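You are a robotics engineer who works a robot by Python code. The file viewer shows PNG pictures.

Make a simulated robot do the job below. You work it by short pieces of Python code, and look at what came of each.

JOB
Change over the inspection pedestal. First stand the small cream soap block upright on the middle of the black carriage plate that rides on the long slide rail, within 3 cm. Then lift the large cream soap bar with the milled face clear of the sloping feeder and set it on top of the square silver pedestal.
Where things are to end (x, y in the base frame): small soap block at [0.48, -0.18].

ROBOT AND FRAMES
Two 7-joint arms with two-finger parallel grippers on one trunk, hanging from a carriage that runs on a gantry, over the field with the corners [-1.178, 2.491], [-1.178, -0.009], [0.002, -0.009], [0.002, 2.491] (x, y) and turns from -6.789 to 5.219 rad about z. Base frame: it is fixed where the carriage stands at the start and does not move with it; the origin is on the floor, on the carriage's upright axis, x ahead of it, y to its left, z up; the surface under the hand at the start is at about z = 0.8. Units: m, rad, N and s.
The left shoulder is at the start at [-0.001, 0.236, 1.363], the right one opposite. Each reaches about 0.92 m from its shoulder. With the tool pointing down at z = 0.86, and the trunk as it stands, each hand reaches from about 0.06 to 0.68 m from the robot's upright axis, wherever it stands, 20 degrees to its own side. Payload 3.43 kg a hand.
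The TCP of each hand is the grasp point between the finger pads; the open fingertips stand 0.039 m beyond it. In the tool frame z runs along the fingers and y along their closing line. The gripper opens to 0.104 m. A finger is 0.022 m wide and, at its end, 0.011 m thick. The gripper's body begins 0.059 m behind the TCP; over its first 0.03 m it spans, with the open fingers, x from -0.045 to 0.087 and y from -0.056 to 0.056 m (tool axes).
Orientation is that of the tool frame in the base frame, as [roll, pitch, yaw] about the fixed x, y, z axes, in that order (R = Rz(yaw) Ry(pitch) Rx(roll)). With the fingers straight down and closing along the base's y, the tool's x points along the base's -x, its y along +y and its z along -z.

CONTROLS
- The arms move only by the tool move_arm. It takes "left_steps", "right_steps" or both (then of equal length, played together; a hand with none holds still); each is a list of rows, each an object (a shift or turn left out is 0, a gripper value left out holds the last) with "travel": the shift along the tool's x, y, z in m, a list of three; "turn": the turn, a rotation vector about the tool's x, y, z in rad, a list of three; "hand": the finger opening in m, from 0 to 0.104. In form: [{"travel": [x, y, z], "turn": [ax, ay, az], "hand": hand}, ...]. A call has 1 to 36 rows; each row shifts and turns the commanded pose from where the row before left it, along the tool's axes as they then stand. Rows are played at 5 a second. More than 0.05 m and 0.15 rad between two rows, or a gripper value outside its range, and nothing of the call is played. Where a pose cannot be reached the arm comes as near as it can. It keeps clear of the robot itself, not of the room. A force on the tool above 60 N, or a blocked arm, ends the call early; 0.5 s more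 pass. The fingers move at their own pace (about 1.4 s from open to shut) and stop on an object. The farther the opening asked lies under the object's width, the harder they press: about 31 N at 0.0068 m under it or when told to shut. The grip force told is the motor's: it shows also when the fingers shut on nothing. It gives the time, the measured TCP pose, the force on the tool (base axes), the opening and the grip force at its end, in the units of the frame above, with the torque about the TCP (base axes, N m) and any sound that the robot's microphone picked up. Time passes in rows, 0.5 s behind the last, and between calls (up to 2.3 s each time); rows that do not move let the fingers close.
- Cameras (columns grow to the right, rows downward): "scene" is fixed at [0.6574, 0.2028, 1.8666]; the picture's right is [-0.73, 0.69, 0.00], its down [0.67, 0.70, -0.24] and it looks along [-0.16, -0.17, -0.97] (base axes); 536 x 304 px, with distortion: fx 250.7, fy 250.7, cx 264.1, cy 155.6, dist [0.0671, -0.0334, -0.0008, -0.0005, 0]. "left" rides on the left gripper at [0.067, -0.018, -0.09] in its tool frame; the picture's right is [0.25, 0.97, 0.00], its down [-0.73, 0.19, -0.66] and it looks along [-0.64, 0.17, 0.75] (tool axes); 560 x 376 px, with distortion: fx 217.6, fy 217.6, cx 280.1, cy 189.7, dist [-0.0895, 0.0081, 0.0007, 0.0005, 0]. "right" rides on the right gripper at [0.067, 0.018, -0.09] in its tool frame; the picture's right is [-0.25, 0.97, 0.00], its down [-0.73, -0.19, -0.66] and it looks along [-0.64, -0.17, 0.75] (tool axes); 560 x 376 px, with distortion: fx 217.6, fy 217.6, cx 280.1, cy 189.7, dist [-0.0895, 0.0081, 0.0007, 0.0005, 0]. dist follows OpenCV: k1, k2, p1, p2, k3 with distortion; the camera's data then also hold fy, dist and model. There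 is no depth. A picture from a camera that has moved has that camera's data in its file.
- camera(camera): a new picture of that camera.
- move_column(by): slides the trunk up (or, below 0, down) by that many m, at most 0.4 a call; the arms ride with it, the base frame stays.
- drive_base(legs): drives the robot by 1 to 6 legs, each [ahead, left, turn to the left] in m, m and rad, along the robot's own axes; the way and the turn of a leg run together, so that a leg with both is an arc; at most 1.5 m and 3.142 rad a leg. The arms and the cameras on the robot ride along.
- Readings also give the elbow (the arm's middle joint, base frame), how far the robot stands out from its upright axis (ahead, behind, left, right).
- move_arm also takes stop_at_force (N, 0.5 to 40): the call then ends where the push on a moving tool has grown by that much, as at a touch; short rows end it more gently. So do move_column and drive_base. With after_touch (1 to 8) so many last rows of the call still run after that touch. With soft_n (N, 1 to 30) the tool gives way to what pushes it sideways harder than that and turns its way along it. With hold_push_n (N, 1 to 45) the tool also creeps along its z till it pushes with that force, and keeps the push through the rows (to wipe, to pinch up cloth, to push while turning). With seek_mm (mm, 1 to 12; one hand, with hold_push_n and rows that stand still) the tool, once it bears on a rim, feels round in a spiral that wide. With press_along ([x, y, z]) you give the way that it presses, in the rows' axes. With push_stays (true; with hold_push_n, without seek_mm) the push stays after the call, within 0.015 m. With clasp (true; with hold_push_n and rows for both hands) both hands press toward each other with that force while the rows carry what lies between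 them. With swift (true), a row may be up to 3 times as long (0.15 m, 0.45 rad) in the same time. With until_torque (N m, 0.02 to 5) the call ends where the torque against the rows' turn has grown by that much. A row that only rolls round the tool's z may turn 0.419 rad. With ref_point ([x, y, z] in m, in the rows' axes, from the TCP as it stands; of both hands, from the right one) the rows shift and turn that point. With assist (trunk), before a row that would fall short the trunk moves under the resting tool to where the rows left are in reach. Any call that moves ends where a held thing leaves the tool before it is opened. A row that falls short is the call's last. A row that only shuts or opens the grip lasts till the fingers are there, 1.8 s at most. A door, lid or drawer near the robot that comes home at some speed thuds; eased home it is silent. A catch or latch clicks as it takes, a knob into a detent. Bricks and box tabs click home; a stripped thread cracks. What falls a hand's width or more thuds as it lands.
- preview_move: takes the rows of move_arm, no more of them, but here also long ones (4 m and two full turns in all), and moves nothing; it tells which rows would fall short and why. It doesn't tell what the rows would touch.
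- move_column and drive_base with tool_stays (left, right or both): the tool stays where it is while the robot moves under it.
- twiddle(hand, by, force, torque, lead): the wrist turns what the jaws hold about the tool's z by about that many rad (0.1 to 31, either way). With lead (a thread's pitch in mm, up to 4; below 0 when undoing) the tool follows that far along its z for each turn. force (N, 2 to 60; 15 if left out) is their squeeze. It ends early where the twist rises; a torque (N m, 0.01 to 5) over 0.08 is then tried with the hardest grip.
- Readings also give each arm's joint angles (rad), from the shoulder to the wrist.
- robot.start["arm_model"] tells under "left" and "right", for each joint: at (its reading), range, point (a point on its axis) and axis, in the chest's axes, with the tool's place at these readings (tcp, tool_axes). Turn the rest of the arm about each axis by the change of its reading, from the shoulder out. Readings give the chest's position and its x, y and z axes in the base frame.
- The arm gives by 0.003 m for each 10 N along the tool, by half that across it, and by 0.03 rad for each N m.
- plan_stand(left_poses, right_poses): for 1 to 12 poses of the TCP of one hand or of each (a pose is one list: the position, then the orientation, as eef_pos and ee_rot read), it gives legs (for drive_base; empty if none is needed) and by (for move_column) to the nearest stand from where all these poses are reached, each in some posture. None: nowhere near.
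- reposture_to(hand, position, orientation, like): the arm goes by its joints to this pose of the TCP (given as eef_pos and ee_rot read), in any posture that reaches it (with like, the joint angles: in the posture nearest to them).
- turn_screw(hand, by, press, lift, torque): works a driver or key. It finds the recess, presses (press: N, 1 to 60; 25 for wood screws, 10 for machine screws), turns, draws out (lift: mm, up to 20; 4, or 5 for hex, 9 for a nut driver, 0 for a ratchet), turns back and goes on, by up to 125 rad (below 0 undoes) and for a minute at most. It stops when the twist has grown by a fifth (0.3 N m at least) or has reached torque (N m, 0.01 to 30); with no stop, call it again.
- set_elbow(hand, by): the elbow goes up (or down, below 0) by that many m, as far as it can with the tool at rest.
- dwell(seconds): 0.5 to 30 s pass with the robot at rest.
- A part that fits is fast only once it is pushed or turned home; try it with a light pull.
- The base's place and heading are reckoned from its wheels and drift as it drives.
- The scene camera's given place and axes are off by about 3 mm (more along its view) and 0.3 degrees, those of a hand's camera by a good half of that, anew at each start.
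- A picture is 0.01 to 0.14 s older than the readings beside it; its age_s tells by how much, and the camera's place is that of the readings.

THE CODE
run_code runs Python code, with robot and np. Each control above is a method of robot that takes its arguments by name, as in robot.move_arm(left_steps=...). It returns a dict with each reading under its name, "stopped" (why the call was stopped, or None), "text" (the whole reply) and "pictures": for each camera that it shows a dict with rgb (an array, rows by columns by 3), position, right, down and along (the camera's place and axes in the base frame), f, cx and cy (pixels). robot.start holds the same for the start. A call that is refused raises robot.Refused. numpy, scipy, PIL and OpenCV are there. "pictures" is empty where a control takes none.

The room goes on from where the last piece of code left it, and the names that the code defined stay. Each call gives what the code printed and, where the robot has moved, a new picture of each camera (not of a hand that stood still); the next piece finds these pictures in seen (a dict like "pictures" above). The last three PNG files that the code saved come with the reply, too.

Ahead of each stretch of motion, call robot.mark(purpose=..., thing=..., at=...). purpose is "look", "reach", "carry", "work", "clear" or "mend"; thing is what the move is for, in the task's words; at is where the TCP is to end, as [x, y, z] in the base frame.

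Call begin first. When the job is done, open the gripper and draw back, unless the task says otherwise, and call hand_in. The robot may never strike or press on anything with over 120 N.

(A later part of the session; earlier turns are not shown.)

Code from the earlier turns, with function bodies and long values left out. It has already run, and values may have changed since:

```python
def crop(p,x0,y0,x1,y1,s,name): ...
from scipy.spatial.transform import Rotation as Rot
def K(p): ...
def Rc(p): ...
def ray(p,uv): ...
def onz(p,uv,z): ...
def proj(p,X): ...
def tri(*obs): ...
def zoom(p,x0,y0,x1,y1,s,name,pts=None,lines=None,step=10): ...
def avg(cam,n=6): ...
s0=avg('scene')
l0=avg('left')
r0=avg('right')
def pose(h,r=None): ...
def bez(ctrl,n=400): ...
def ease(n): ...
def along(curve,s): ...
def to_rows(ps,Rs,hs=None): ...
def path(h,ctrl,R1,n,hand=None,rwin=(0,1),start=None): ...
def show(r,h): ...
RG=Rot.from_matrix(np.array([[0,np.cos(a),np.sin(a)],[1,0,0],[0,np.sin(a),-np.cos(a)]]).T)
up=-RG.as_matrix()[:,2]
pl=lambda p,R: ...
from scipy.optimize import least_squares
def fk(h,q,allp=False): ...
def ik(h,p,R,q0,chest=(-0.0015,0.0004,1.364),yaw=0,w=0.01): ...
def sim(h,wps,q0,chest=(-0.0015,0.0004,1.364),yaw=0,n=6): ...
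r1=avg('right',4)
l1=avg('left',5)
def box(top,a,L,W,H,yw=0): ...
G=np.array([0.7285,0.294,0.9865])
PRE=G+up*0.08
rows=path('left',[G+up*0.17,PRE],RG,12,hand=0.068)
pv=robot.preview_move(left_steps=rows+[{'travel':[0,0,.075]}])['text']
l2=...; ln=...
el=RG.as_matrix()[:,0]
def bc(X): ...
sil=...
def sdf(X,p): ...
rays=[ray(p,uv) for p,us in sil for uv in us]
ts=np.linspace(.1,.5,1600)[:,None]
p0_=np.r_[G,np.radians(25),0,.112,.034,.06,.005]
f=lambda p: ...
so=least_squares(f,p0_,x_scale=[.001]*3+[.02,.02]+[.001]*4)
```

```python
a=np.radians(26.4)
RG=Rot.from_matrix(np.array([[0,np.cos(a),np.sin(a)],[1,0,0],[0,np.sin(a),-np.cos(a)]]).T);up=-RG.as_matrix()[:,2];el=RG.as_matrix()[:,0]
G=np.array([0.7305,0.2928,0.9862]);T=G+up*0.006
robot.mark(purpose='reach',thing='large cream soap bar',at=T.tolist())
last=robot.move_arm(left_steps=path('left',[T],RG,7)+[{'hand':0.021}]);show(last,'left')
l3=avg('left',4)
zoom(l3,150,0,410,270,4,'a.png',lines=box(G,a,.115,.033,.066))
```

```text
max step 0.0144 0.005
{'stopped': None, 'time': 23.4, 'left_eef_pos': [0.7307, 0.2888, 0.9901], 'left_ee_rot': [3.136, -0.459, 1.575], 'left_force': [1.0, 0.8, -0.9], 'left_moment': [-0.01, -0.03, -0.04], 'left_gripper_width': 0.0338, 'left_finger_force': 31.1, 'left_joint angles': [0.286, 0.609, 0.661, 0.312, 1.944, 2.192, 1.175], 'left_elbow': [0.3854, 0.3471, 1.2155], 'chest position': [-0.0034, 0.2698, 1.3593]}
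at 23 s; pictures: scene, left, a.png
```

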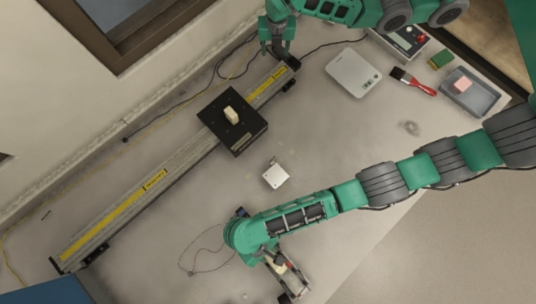

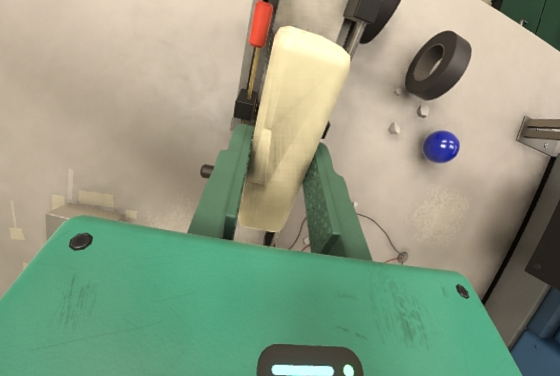

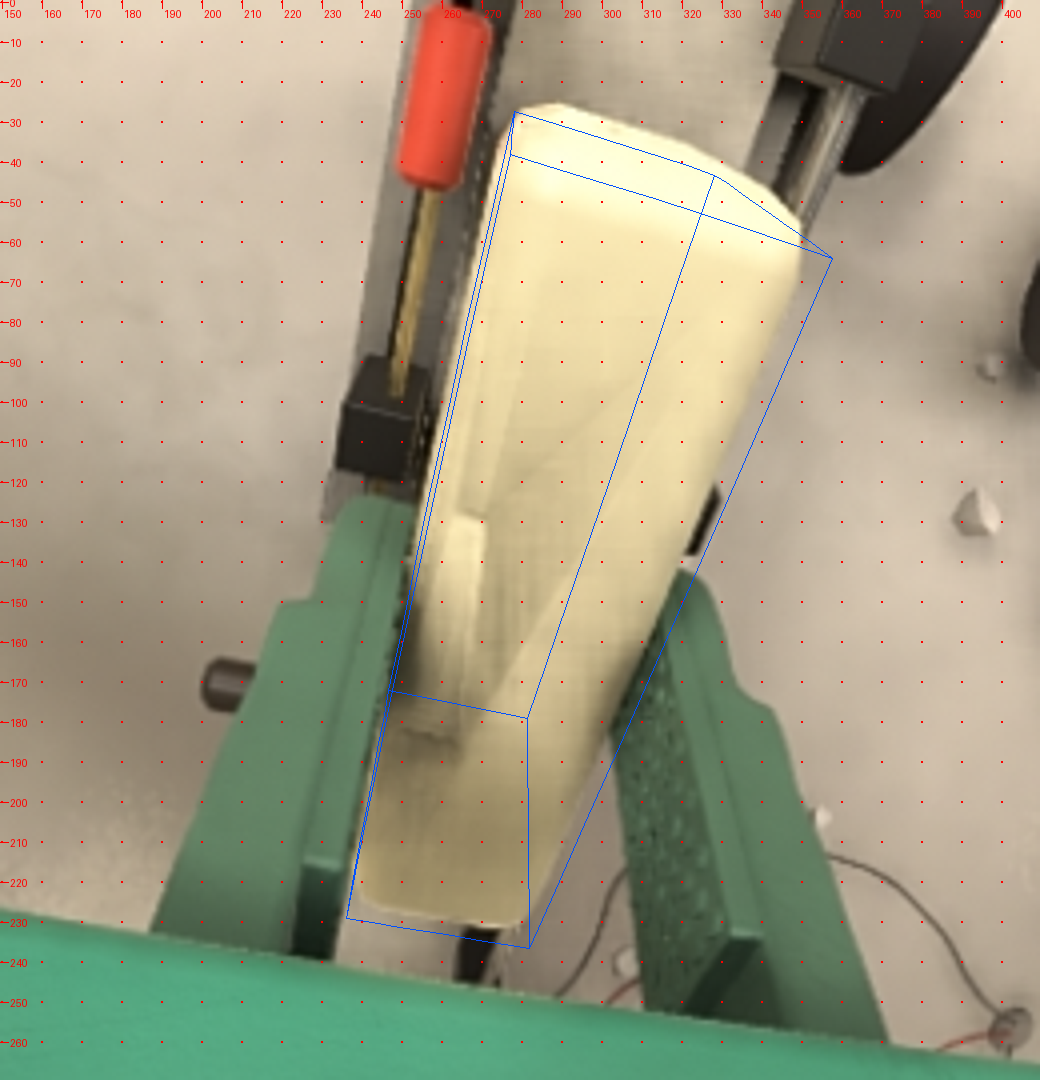

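```python
robot.mark(purpose='carry',thing='large cream soap bar',at=[0.5115,0.1135,0.917])
p0,R0=pose('left')
last=robot.move_arm(left_steps=path('left',[p0+up*0.05],R0,4),stop_at_force=10);show(last,'left')
l4=avg('left',4)
zoom(l4,150,0,410,270,4,'a.png')
```

```text
max step 0.0161 0.0
{'stopped': None, 'time': 26.0, 'left_eef_pos': [0.7307, 0.2677, 1.0364], 'left_ee_rot': [3.138, -0.459, 1.575], 'left_force': [-0.7, -0.4, -2.9], 'left_moment': [-0.04, 0.0, 0.01], 'left_gripper_width': 0.0338, 'left_finger_force': 31.1, 'left_joint angles': [0.257, 0.661, 0.716, 0.265, 1.873, 2.304, 1.107], 'left_elbow': [0.3876, 0.3335, 1.2377], 'chest position': [-0.0038, 0.2697, 1.3593]}
at 26 s; pictures: scene, left, a.png
```

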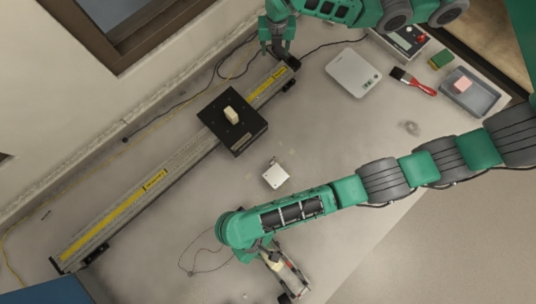

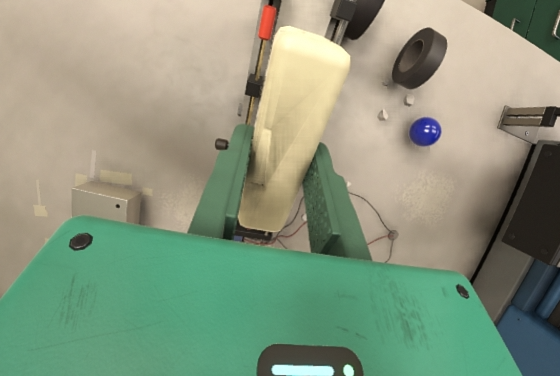

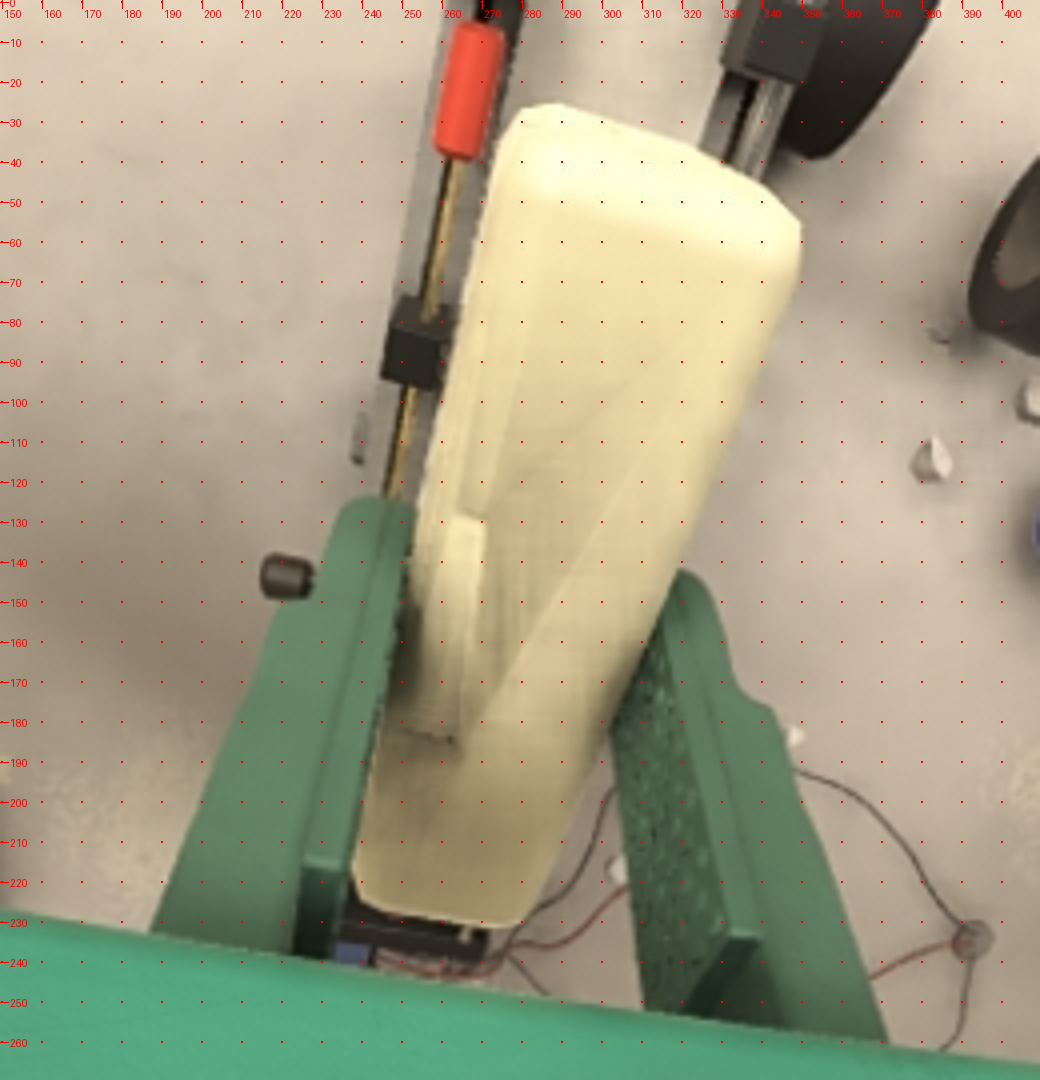

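```python
zoom(r1,240,0,330,60,10,'a.png',step=5)
print(tri((r1,(270,42.3)),(r0,(430.3,19))),tri((r1,(291.3,35.5)),(r0,(431.8,4.3))),tri((r1,(266,29.5)),(r0,(423,19.8))))
RP=Rot.from_euler('z',-0.02)*Rot.from_matrix(np.array([[0,1,0],[1,0,0],[0,0,-1.]]).T)
p0,R0=pose('left')
rows=path('left',[p0+up*0.09,[0.512,0.114,1.08],[0.512,0.114,0.94]],RP,16,rwin=(0.1,0.8))
print(robot.preview_move(left_steps=rows+[{'travel':[0,0,.035]},{'travel':[0,0,-.17]}])['text'])
```

```text
(array([0.4921, 0.068 , 0.8491]), [array([ 2.2, -0.4]), array([-0.3,  1.4])]) (array([0.4723, 0.0687, 0.8486]), [array([ 2.6, -0.2]), array([-0.5,  1.7])]) (array([0.492 , 0.0577, 0.8464]), [array([ 2.7, -0.5]), array([-0.3,  1.7])])
max step 0.031 0.057
every row is in reach
at 26 s; pictures: scene, a.png
```

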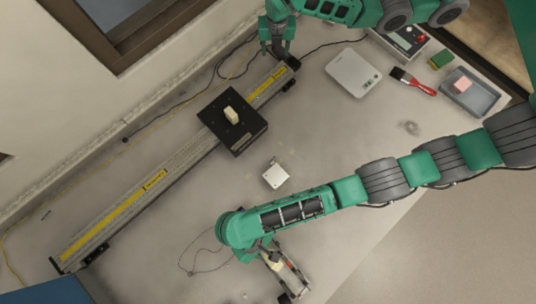

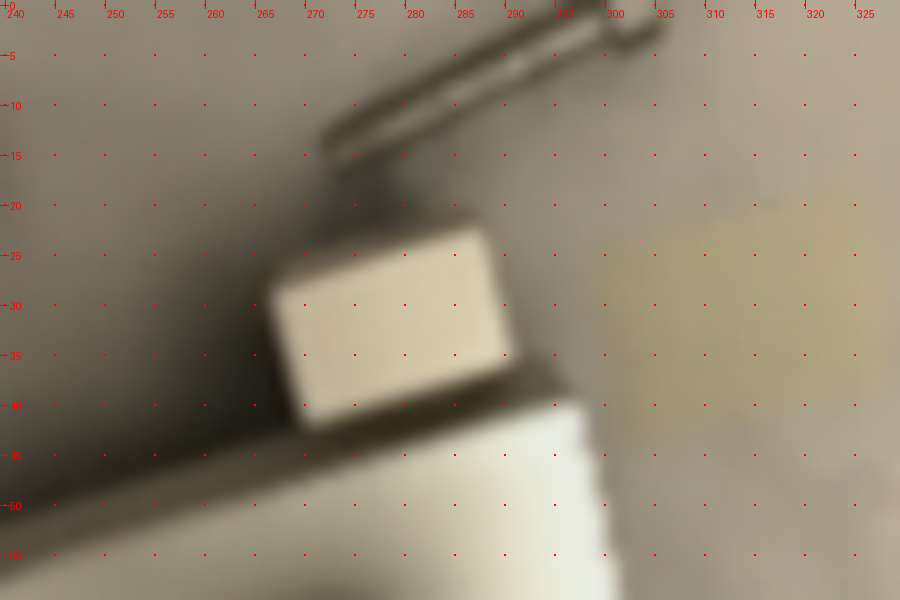

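```python
robot.mark(purpose='carry',thing='large cream soap bar',at=[0.5135,0.114,0.917])
rows=path('left',[p0+up*0.09,[0.5135,0.114,1.08],[0.5135,0.114,0.94]],RP,16,rwin=(0.1,0.8))
last=robot.move_arm(left_steps=rows);show(last,'left')
l5=avg('left',4);r5=avg('right',6)
ped=[[.5515,.073,.845],[.5533,.154,.845],[.4705,.155,.845],[.4688,.074,.845]]
pl_=[(ped[i],ped[(i+1)%4]) for i in range(4)]
zoom(l5,150,0,410,270,4,'a.png',lines=pl_)
p1,R1=pose('left')
zoom(r5,280,180,380,280,10,'b.png')
zoom(r5,280,180,380,280,10,'c.png',lines=pl_+box(p1-[0,-.002,.005],0,.115,.033,.066,-.02))
```

```text
max step 0.0309 0.057
{'stopped': None, 'time': 29.6, 'left_eef_pos': [0.5122, 0.1142, 0.939], 'left_ee_rot': [3.139, -0.004, 1.544], 'left_force': [-0.3, 0.7, -2.1], 'left_moment': [-0.07, 0.04, 0.0], 'left_gripper_width': 0.0338, 'left_finger_force': 30.9, 'left_joint angles': [-0.045, -0.134, 0.918, 0.995, 2.344, 2.227, 1.497], 'left_elbow': [0.237, 0.3712, 1.1124], 'chest position': [-0.0035, 0.2697, 1.3593]}
at 30 s; pictures: scene, left, a.png, b.png, c.png
```

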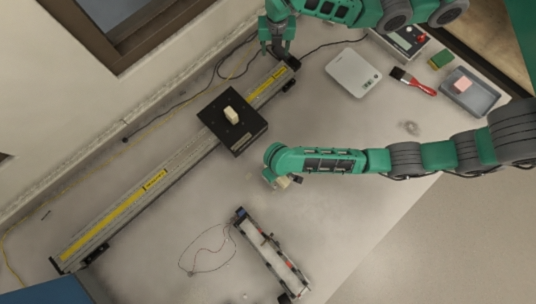

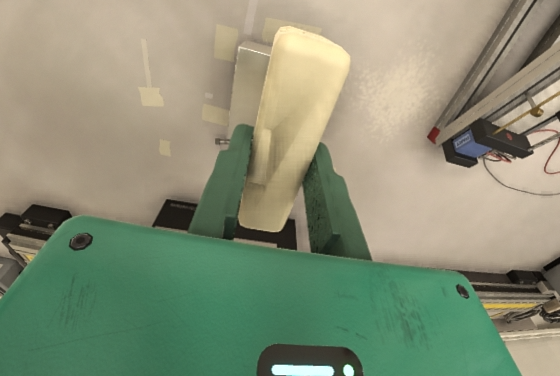

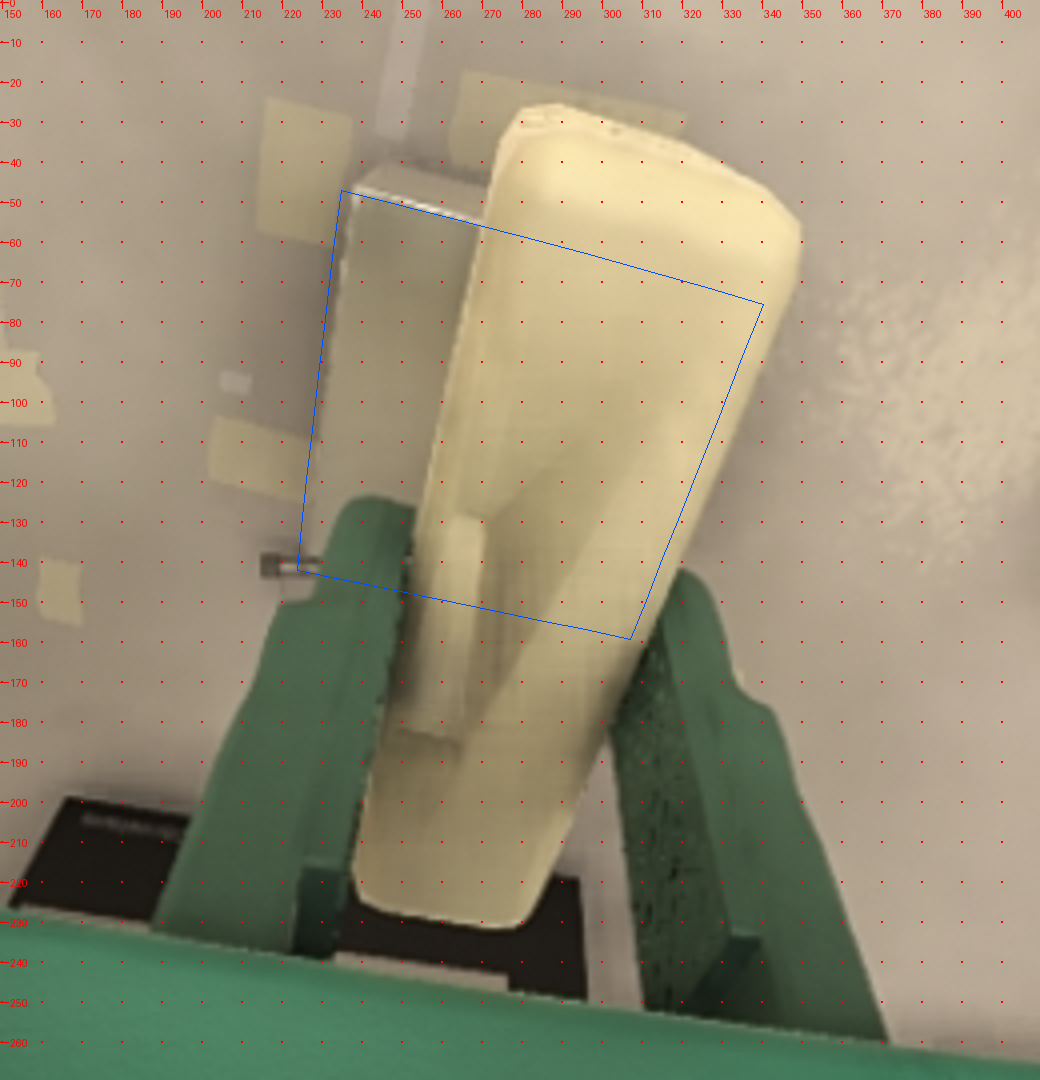

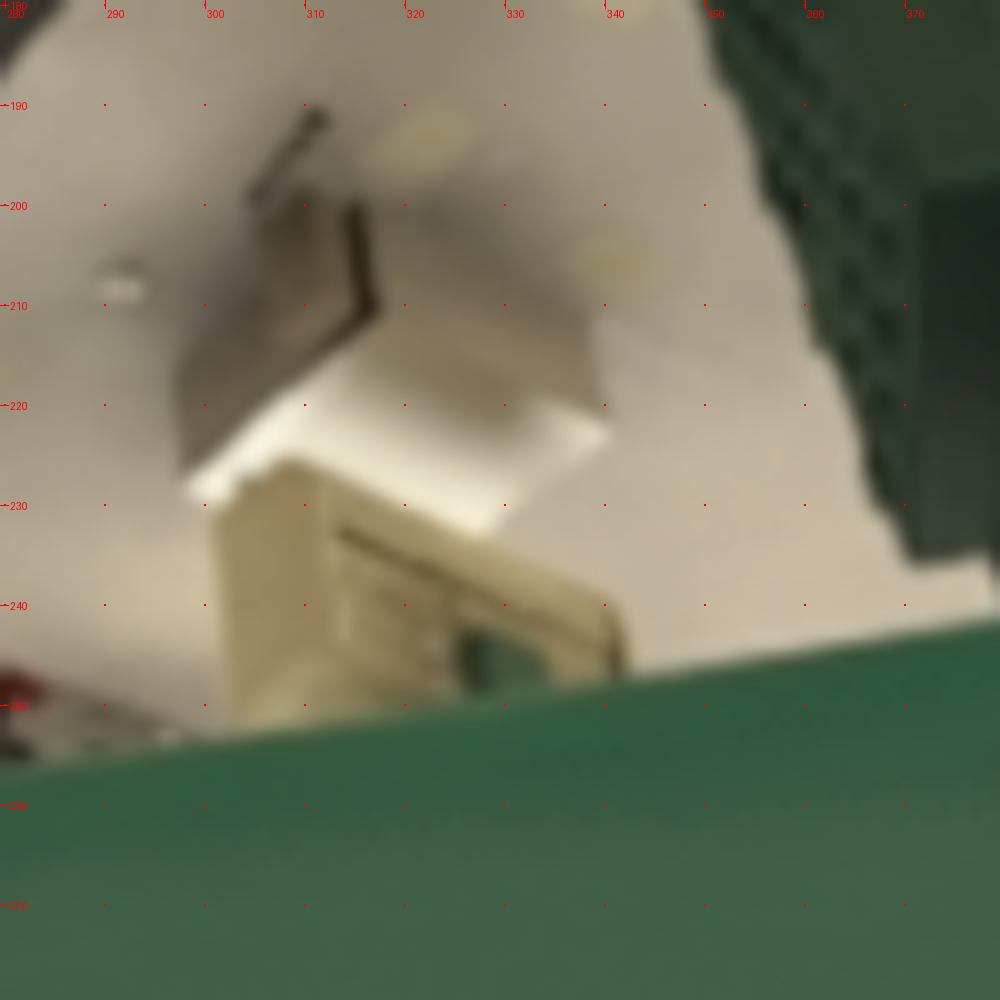

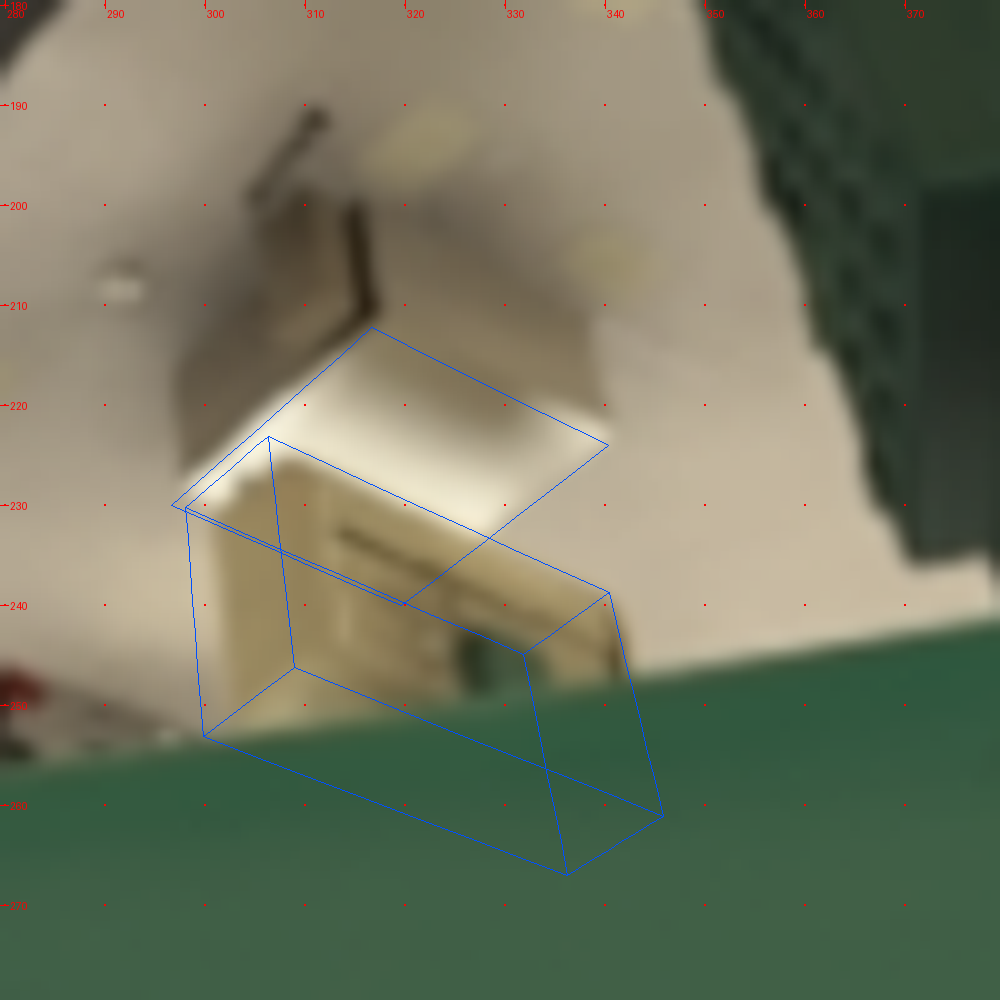

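```python
p0,R0=pose('left');n=9
ps=np.linspace(p0,[0.5135,0.113,0.906],n+1);Rs=[R0]+[RP]*n
last=robot.move_arm(left_steps=to_rows(ps,Rs),stop_at_force=4.5);show(last,'left')
r6=avg('right',6)
zoom(r6,280,180,380,280,10,'b.png')
```

```text
{'stopped': "stopped in row 9 (left hand): the force on the tool changed by as much as was asked; the commanded pose now lies on the row's line, as far along as the tool got", 'time': 32.0, 'left_eef_pos': [0.5134, 0.1134, 0.9127], 'left_ee_rot': [-3.137, 0.002, 1.553], 'left_force': [-0.2, 0.9, -2.9], 'left_moment': [-0.01, 0.02, 0.0], 'left_gripper_width': 0.0338, 'left_finger_force': 30.7, 'left_joint angles': [-0.042, -0.108, 0.846, 0.984, 2.403, 2.143, 1.557], 'left_elbow': [0.2375, 0.3703, 1.1075], 'chest position': [-0.0035, 0.2697, 1.3592]}
at 32 s; pictures: scene, left, b.png
```

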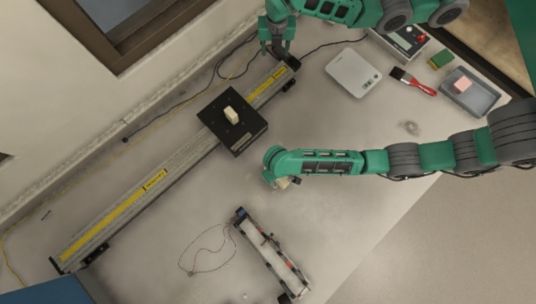

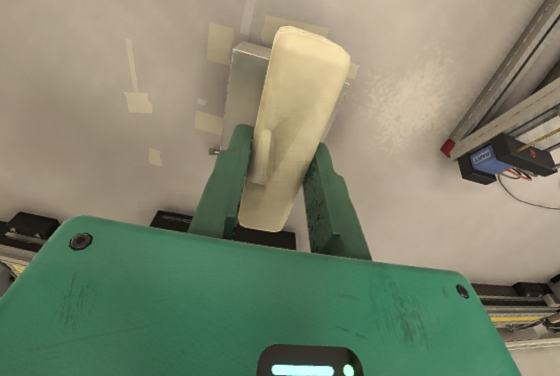

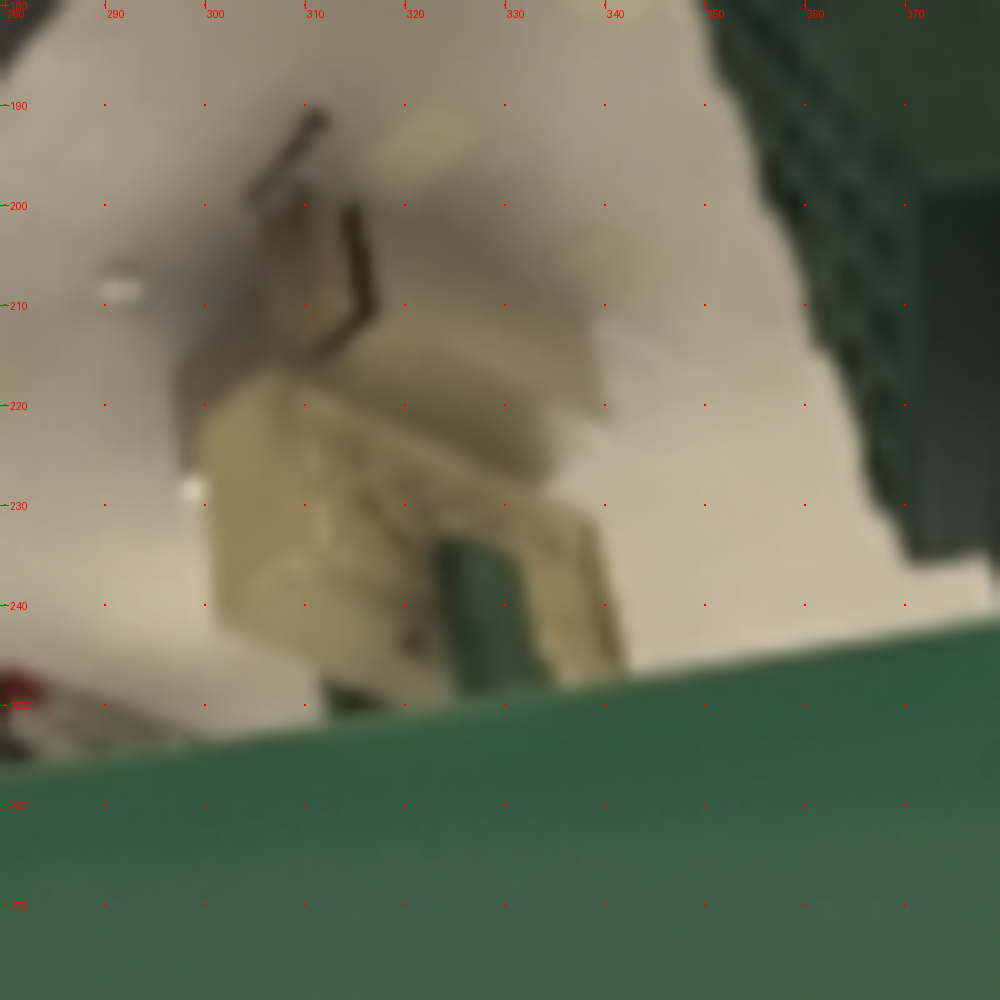

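```python
last=robot.move_arm(left_steps=[{'travel':[0,0,0.001]}]);show(last,'left')
if last['left_force'][2]>-1.3:
    robot.mark(purpose='clear',thing='large cream soap bar',at=[0.47,0.2,1.1])
    p0,R0=pose('left')
    rows=[{'hand':0.07}]+path('left',[p0+[0,0,.12],p0+[0,0,.16],[0.47,0.2,1.1]],R0,10)
    pv=robot.preview_move(left_steps=rows)['text'];print(pv)
    if pv.startswith('every'):
        last=robot.move_arm(left_steps=rows);show(last,'left');print('sound' in last['text'])
        r7=avg('right',6);s7=avg('scene',6);l7=avg('left',4)
        zoom(r7,280,180,380,280,10,'b.png');zoom(s7,190,80,330,304,5,'a.png')
```

```text
{'stopped': None, 'time': 32.4, 'left_eef_pos': [0.5135, 0.1134, 0.9127], 'left_ee_rot': [-3.137, 0.002, 1.553], 'left_force': [-0.3, 1.5, -0.8], 'left_moment': [0.05, 0.02, 0.01], 'left_gripper_width': 0.0338, 'left_finger_force': 31.2, 'left_joint angles': [-0.042, -0.106, 0.846, 0.984, 2.403, 2.143, 1.559], 'left_elbow': [0.2375, 0.3703, 1.1075], 'chest position': [-0.0036, 0.2698, 1.3593]}
max step 0.0327 0.0
every row is in reach
{'stopped': None, 'time': 36.1, 'left_eef_pos': [0.4705, 0.1996, 1.0993], 'left_ee_rot': [-3.137, 0.002, 1.555], 'left_force': [0.5, 0.3, -1.3], 'left_moment': [0.02, 0.01, -0.01], 'left_gripper_width': 0.0693, 'left_finger_force': 0.2, 'left_joint angles': [0.044, -0.653, 1.628, 1.075, 1.873, 2.836, 0.944], 'left_elbow': [0.1929, 0.4183, 1.173], 'chest position': [-0.0035, 0.2697, 1.3593]}
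False
at 36 s; pictures: scene, left, b.png, a.png
```

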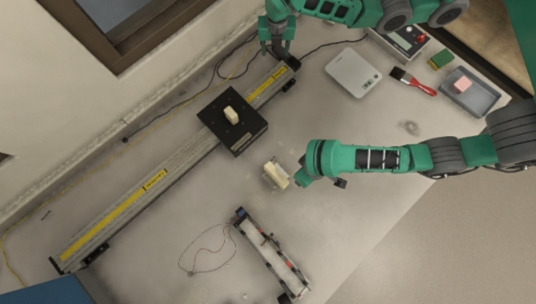

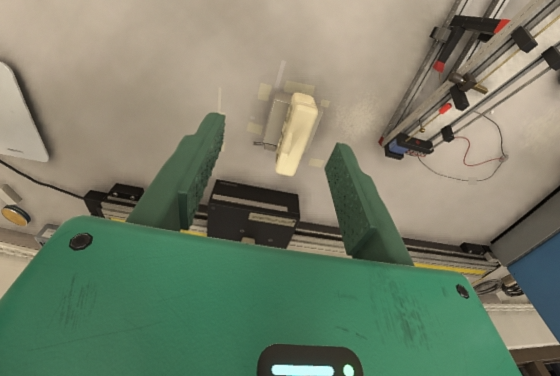

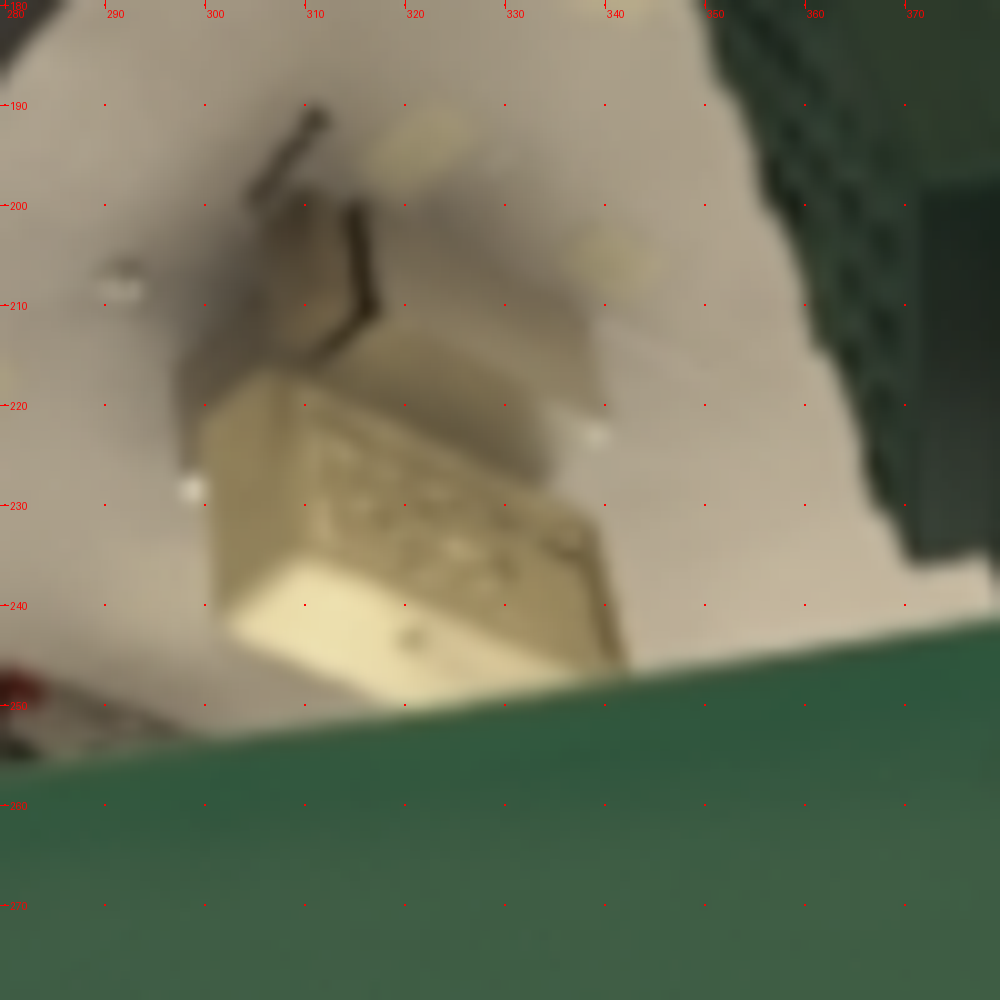

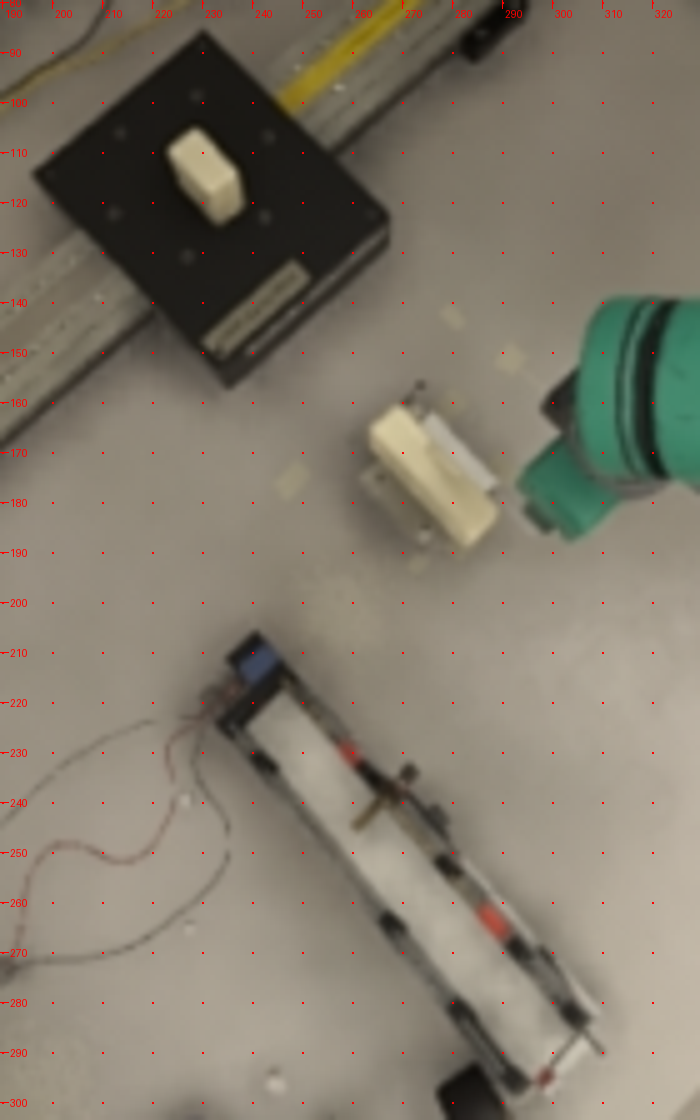

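Request:
hand_in()

```text
Handed in.
```

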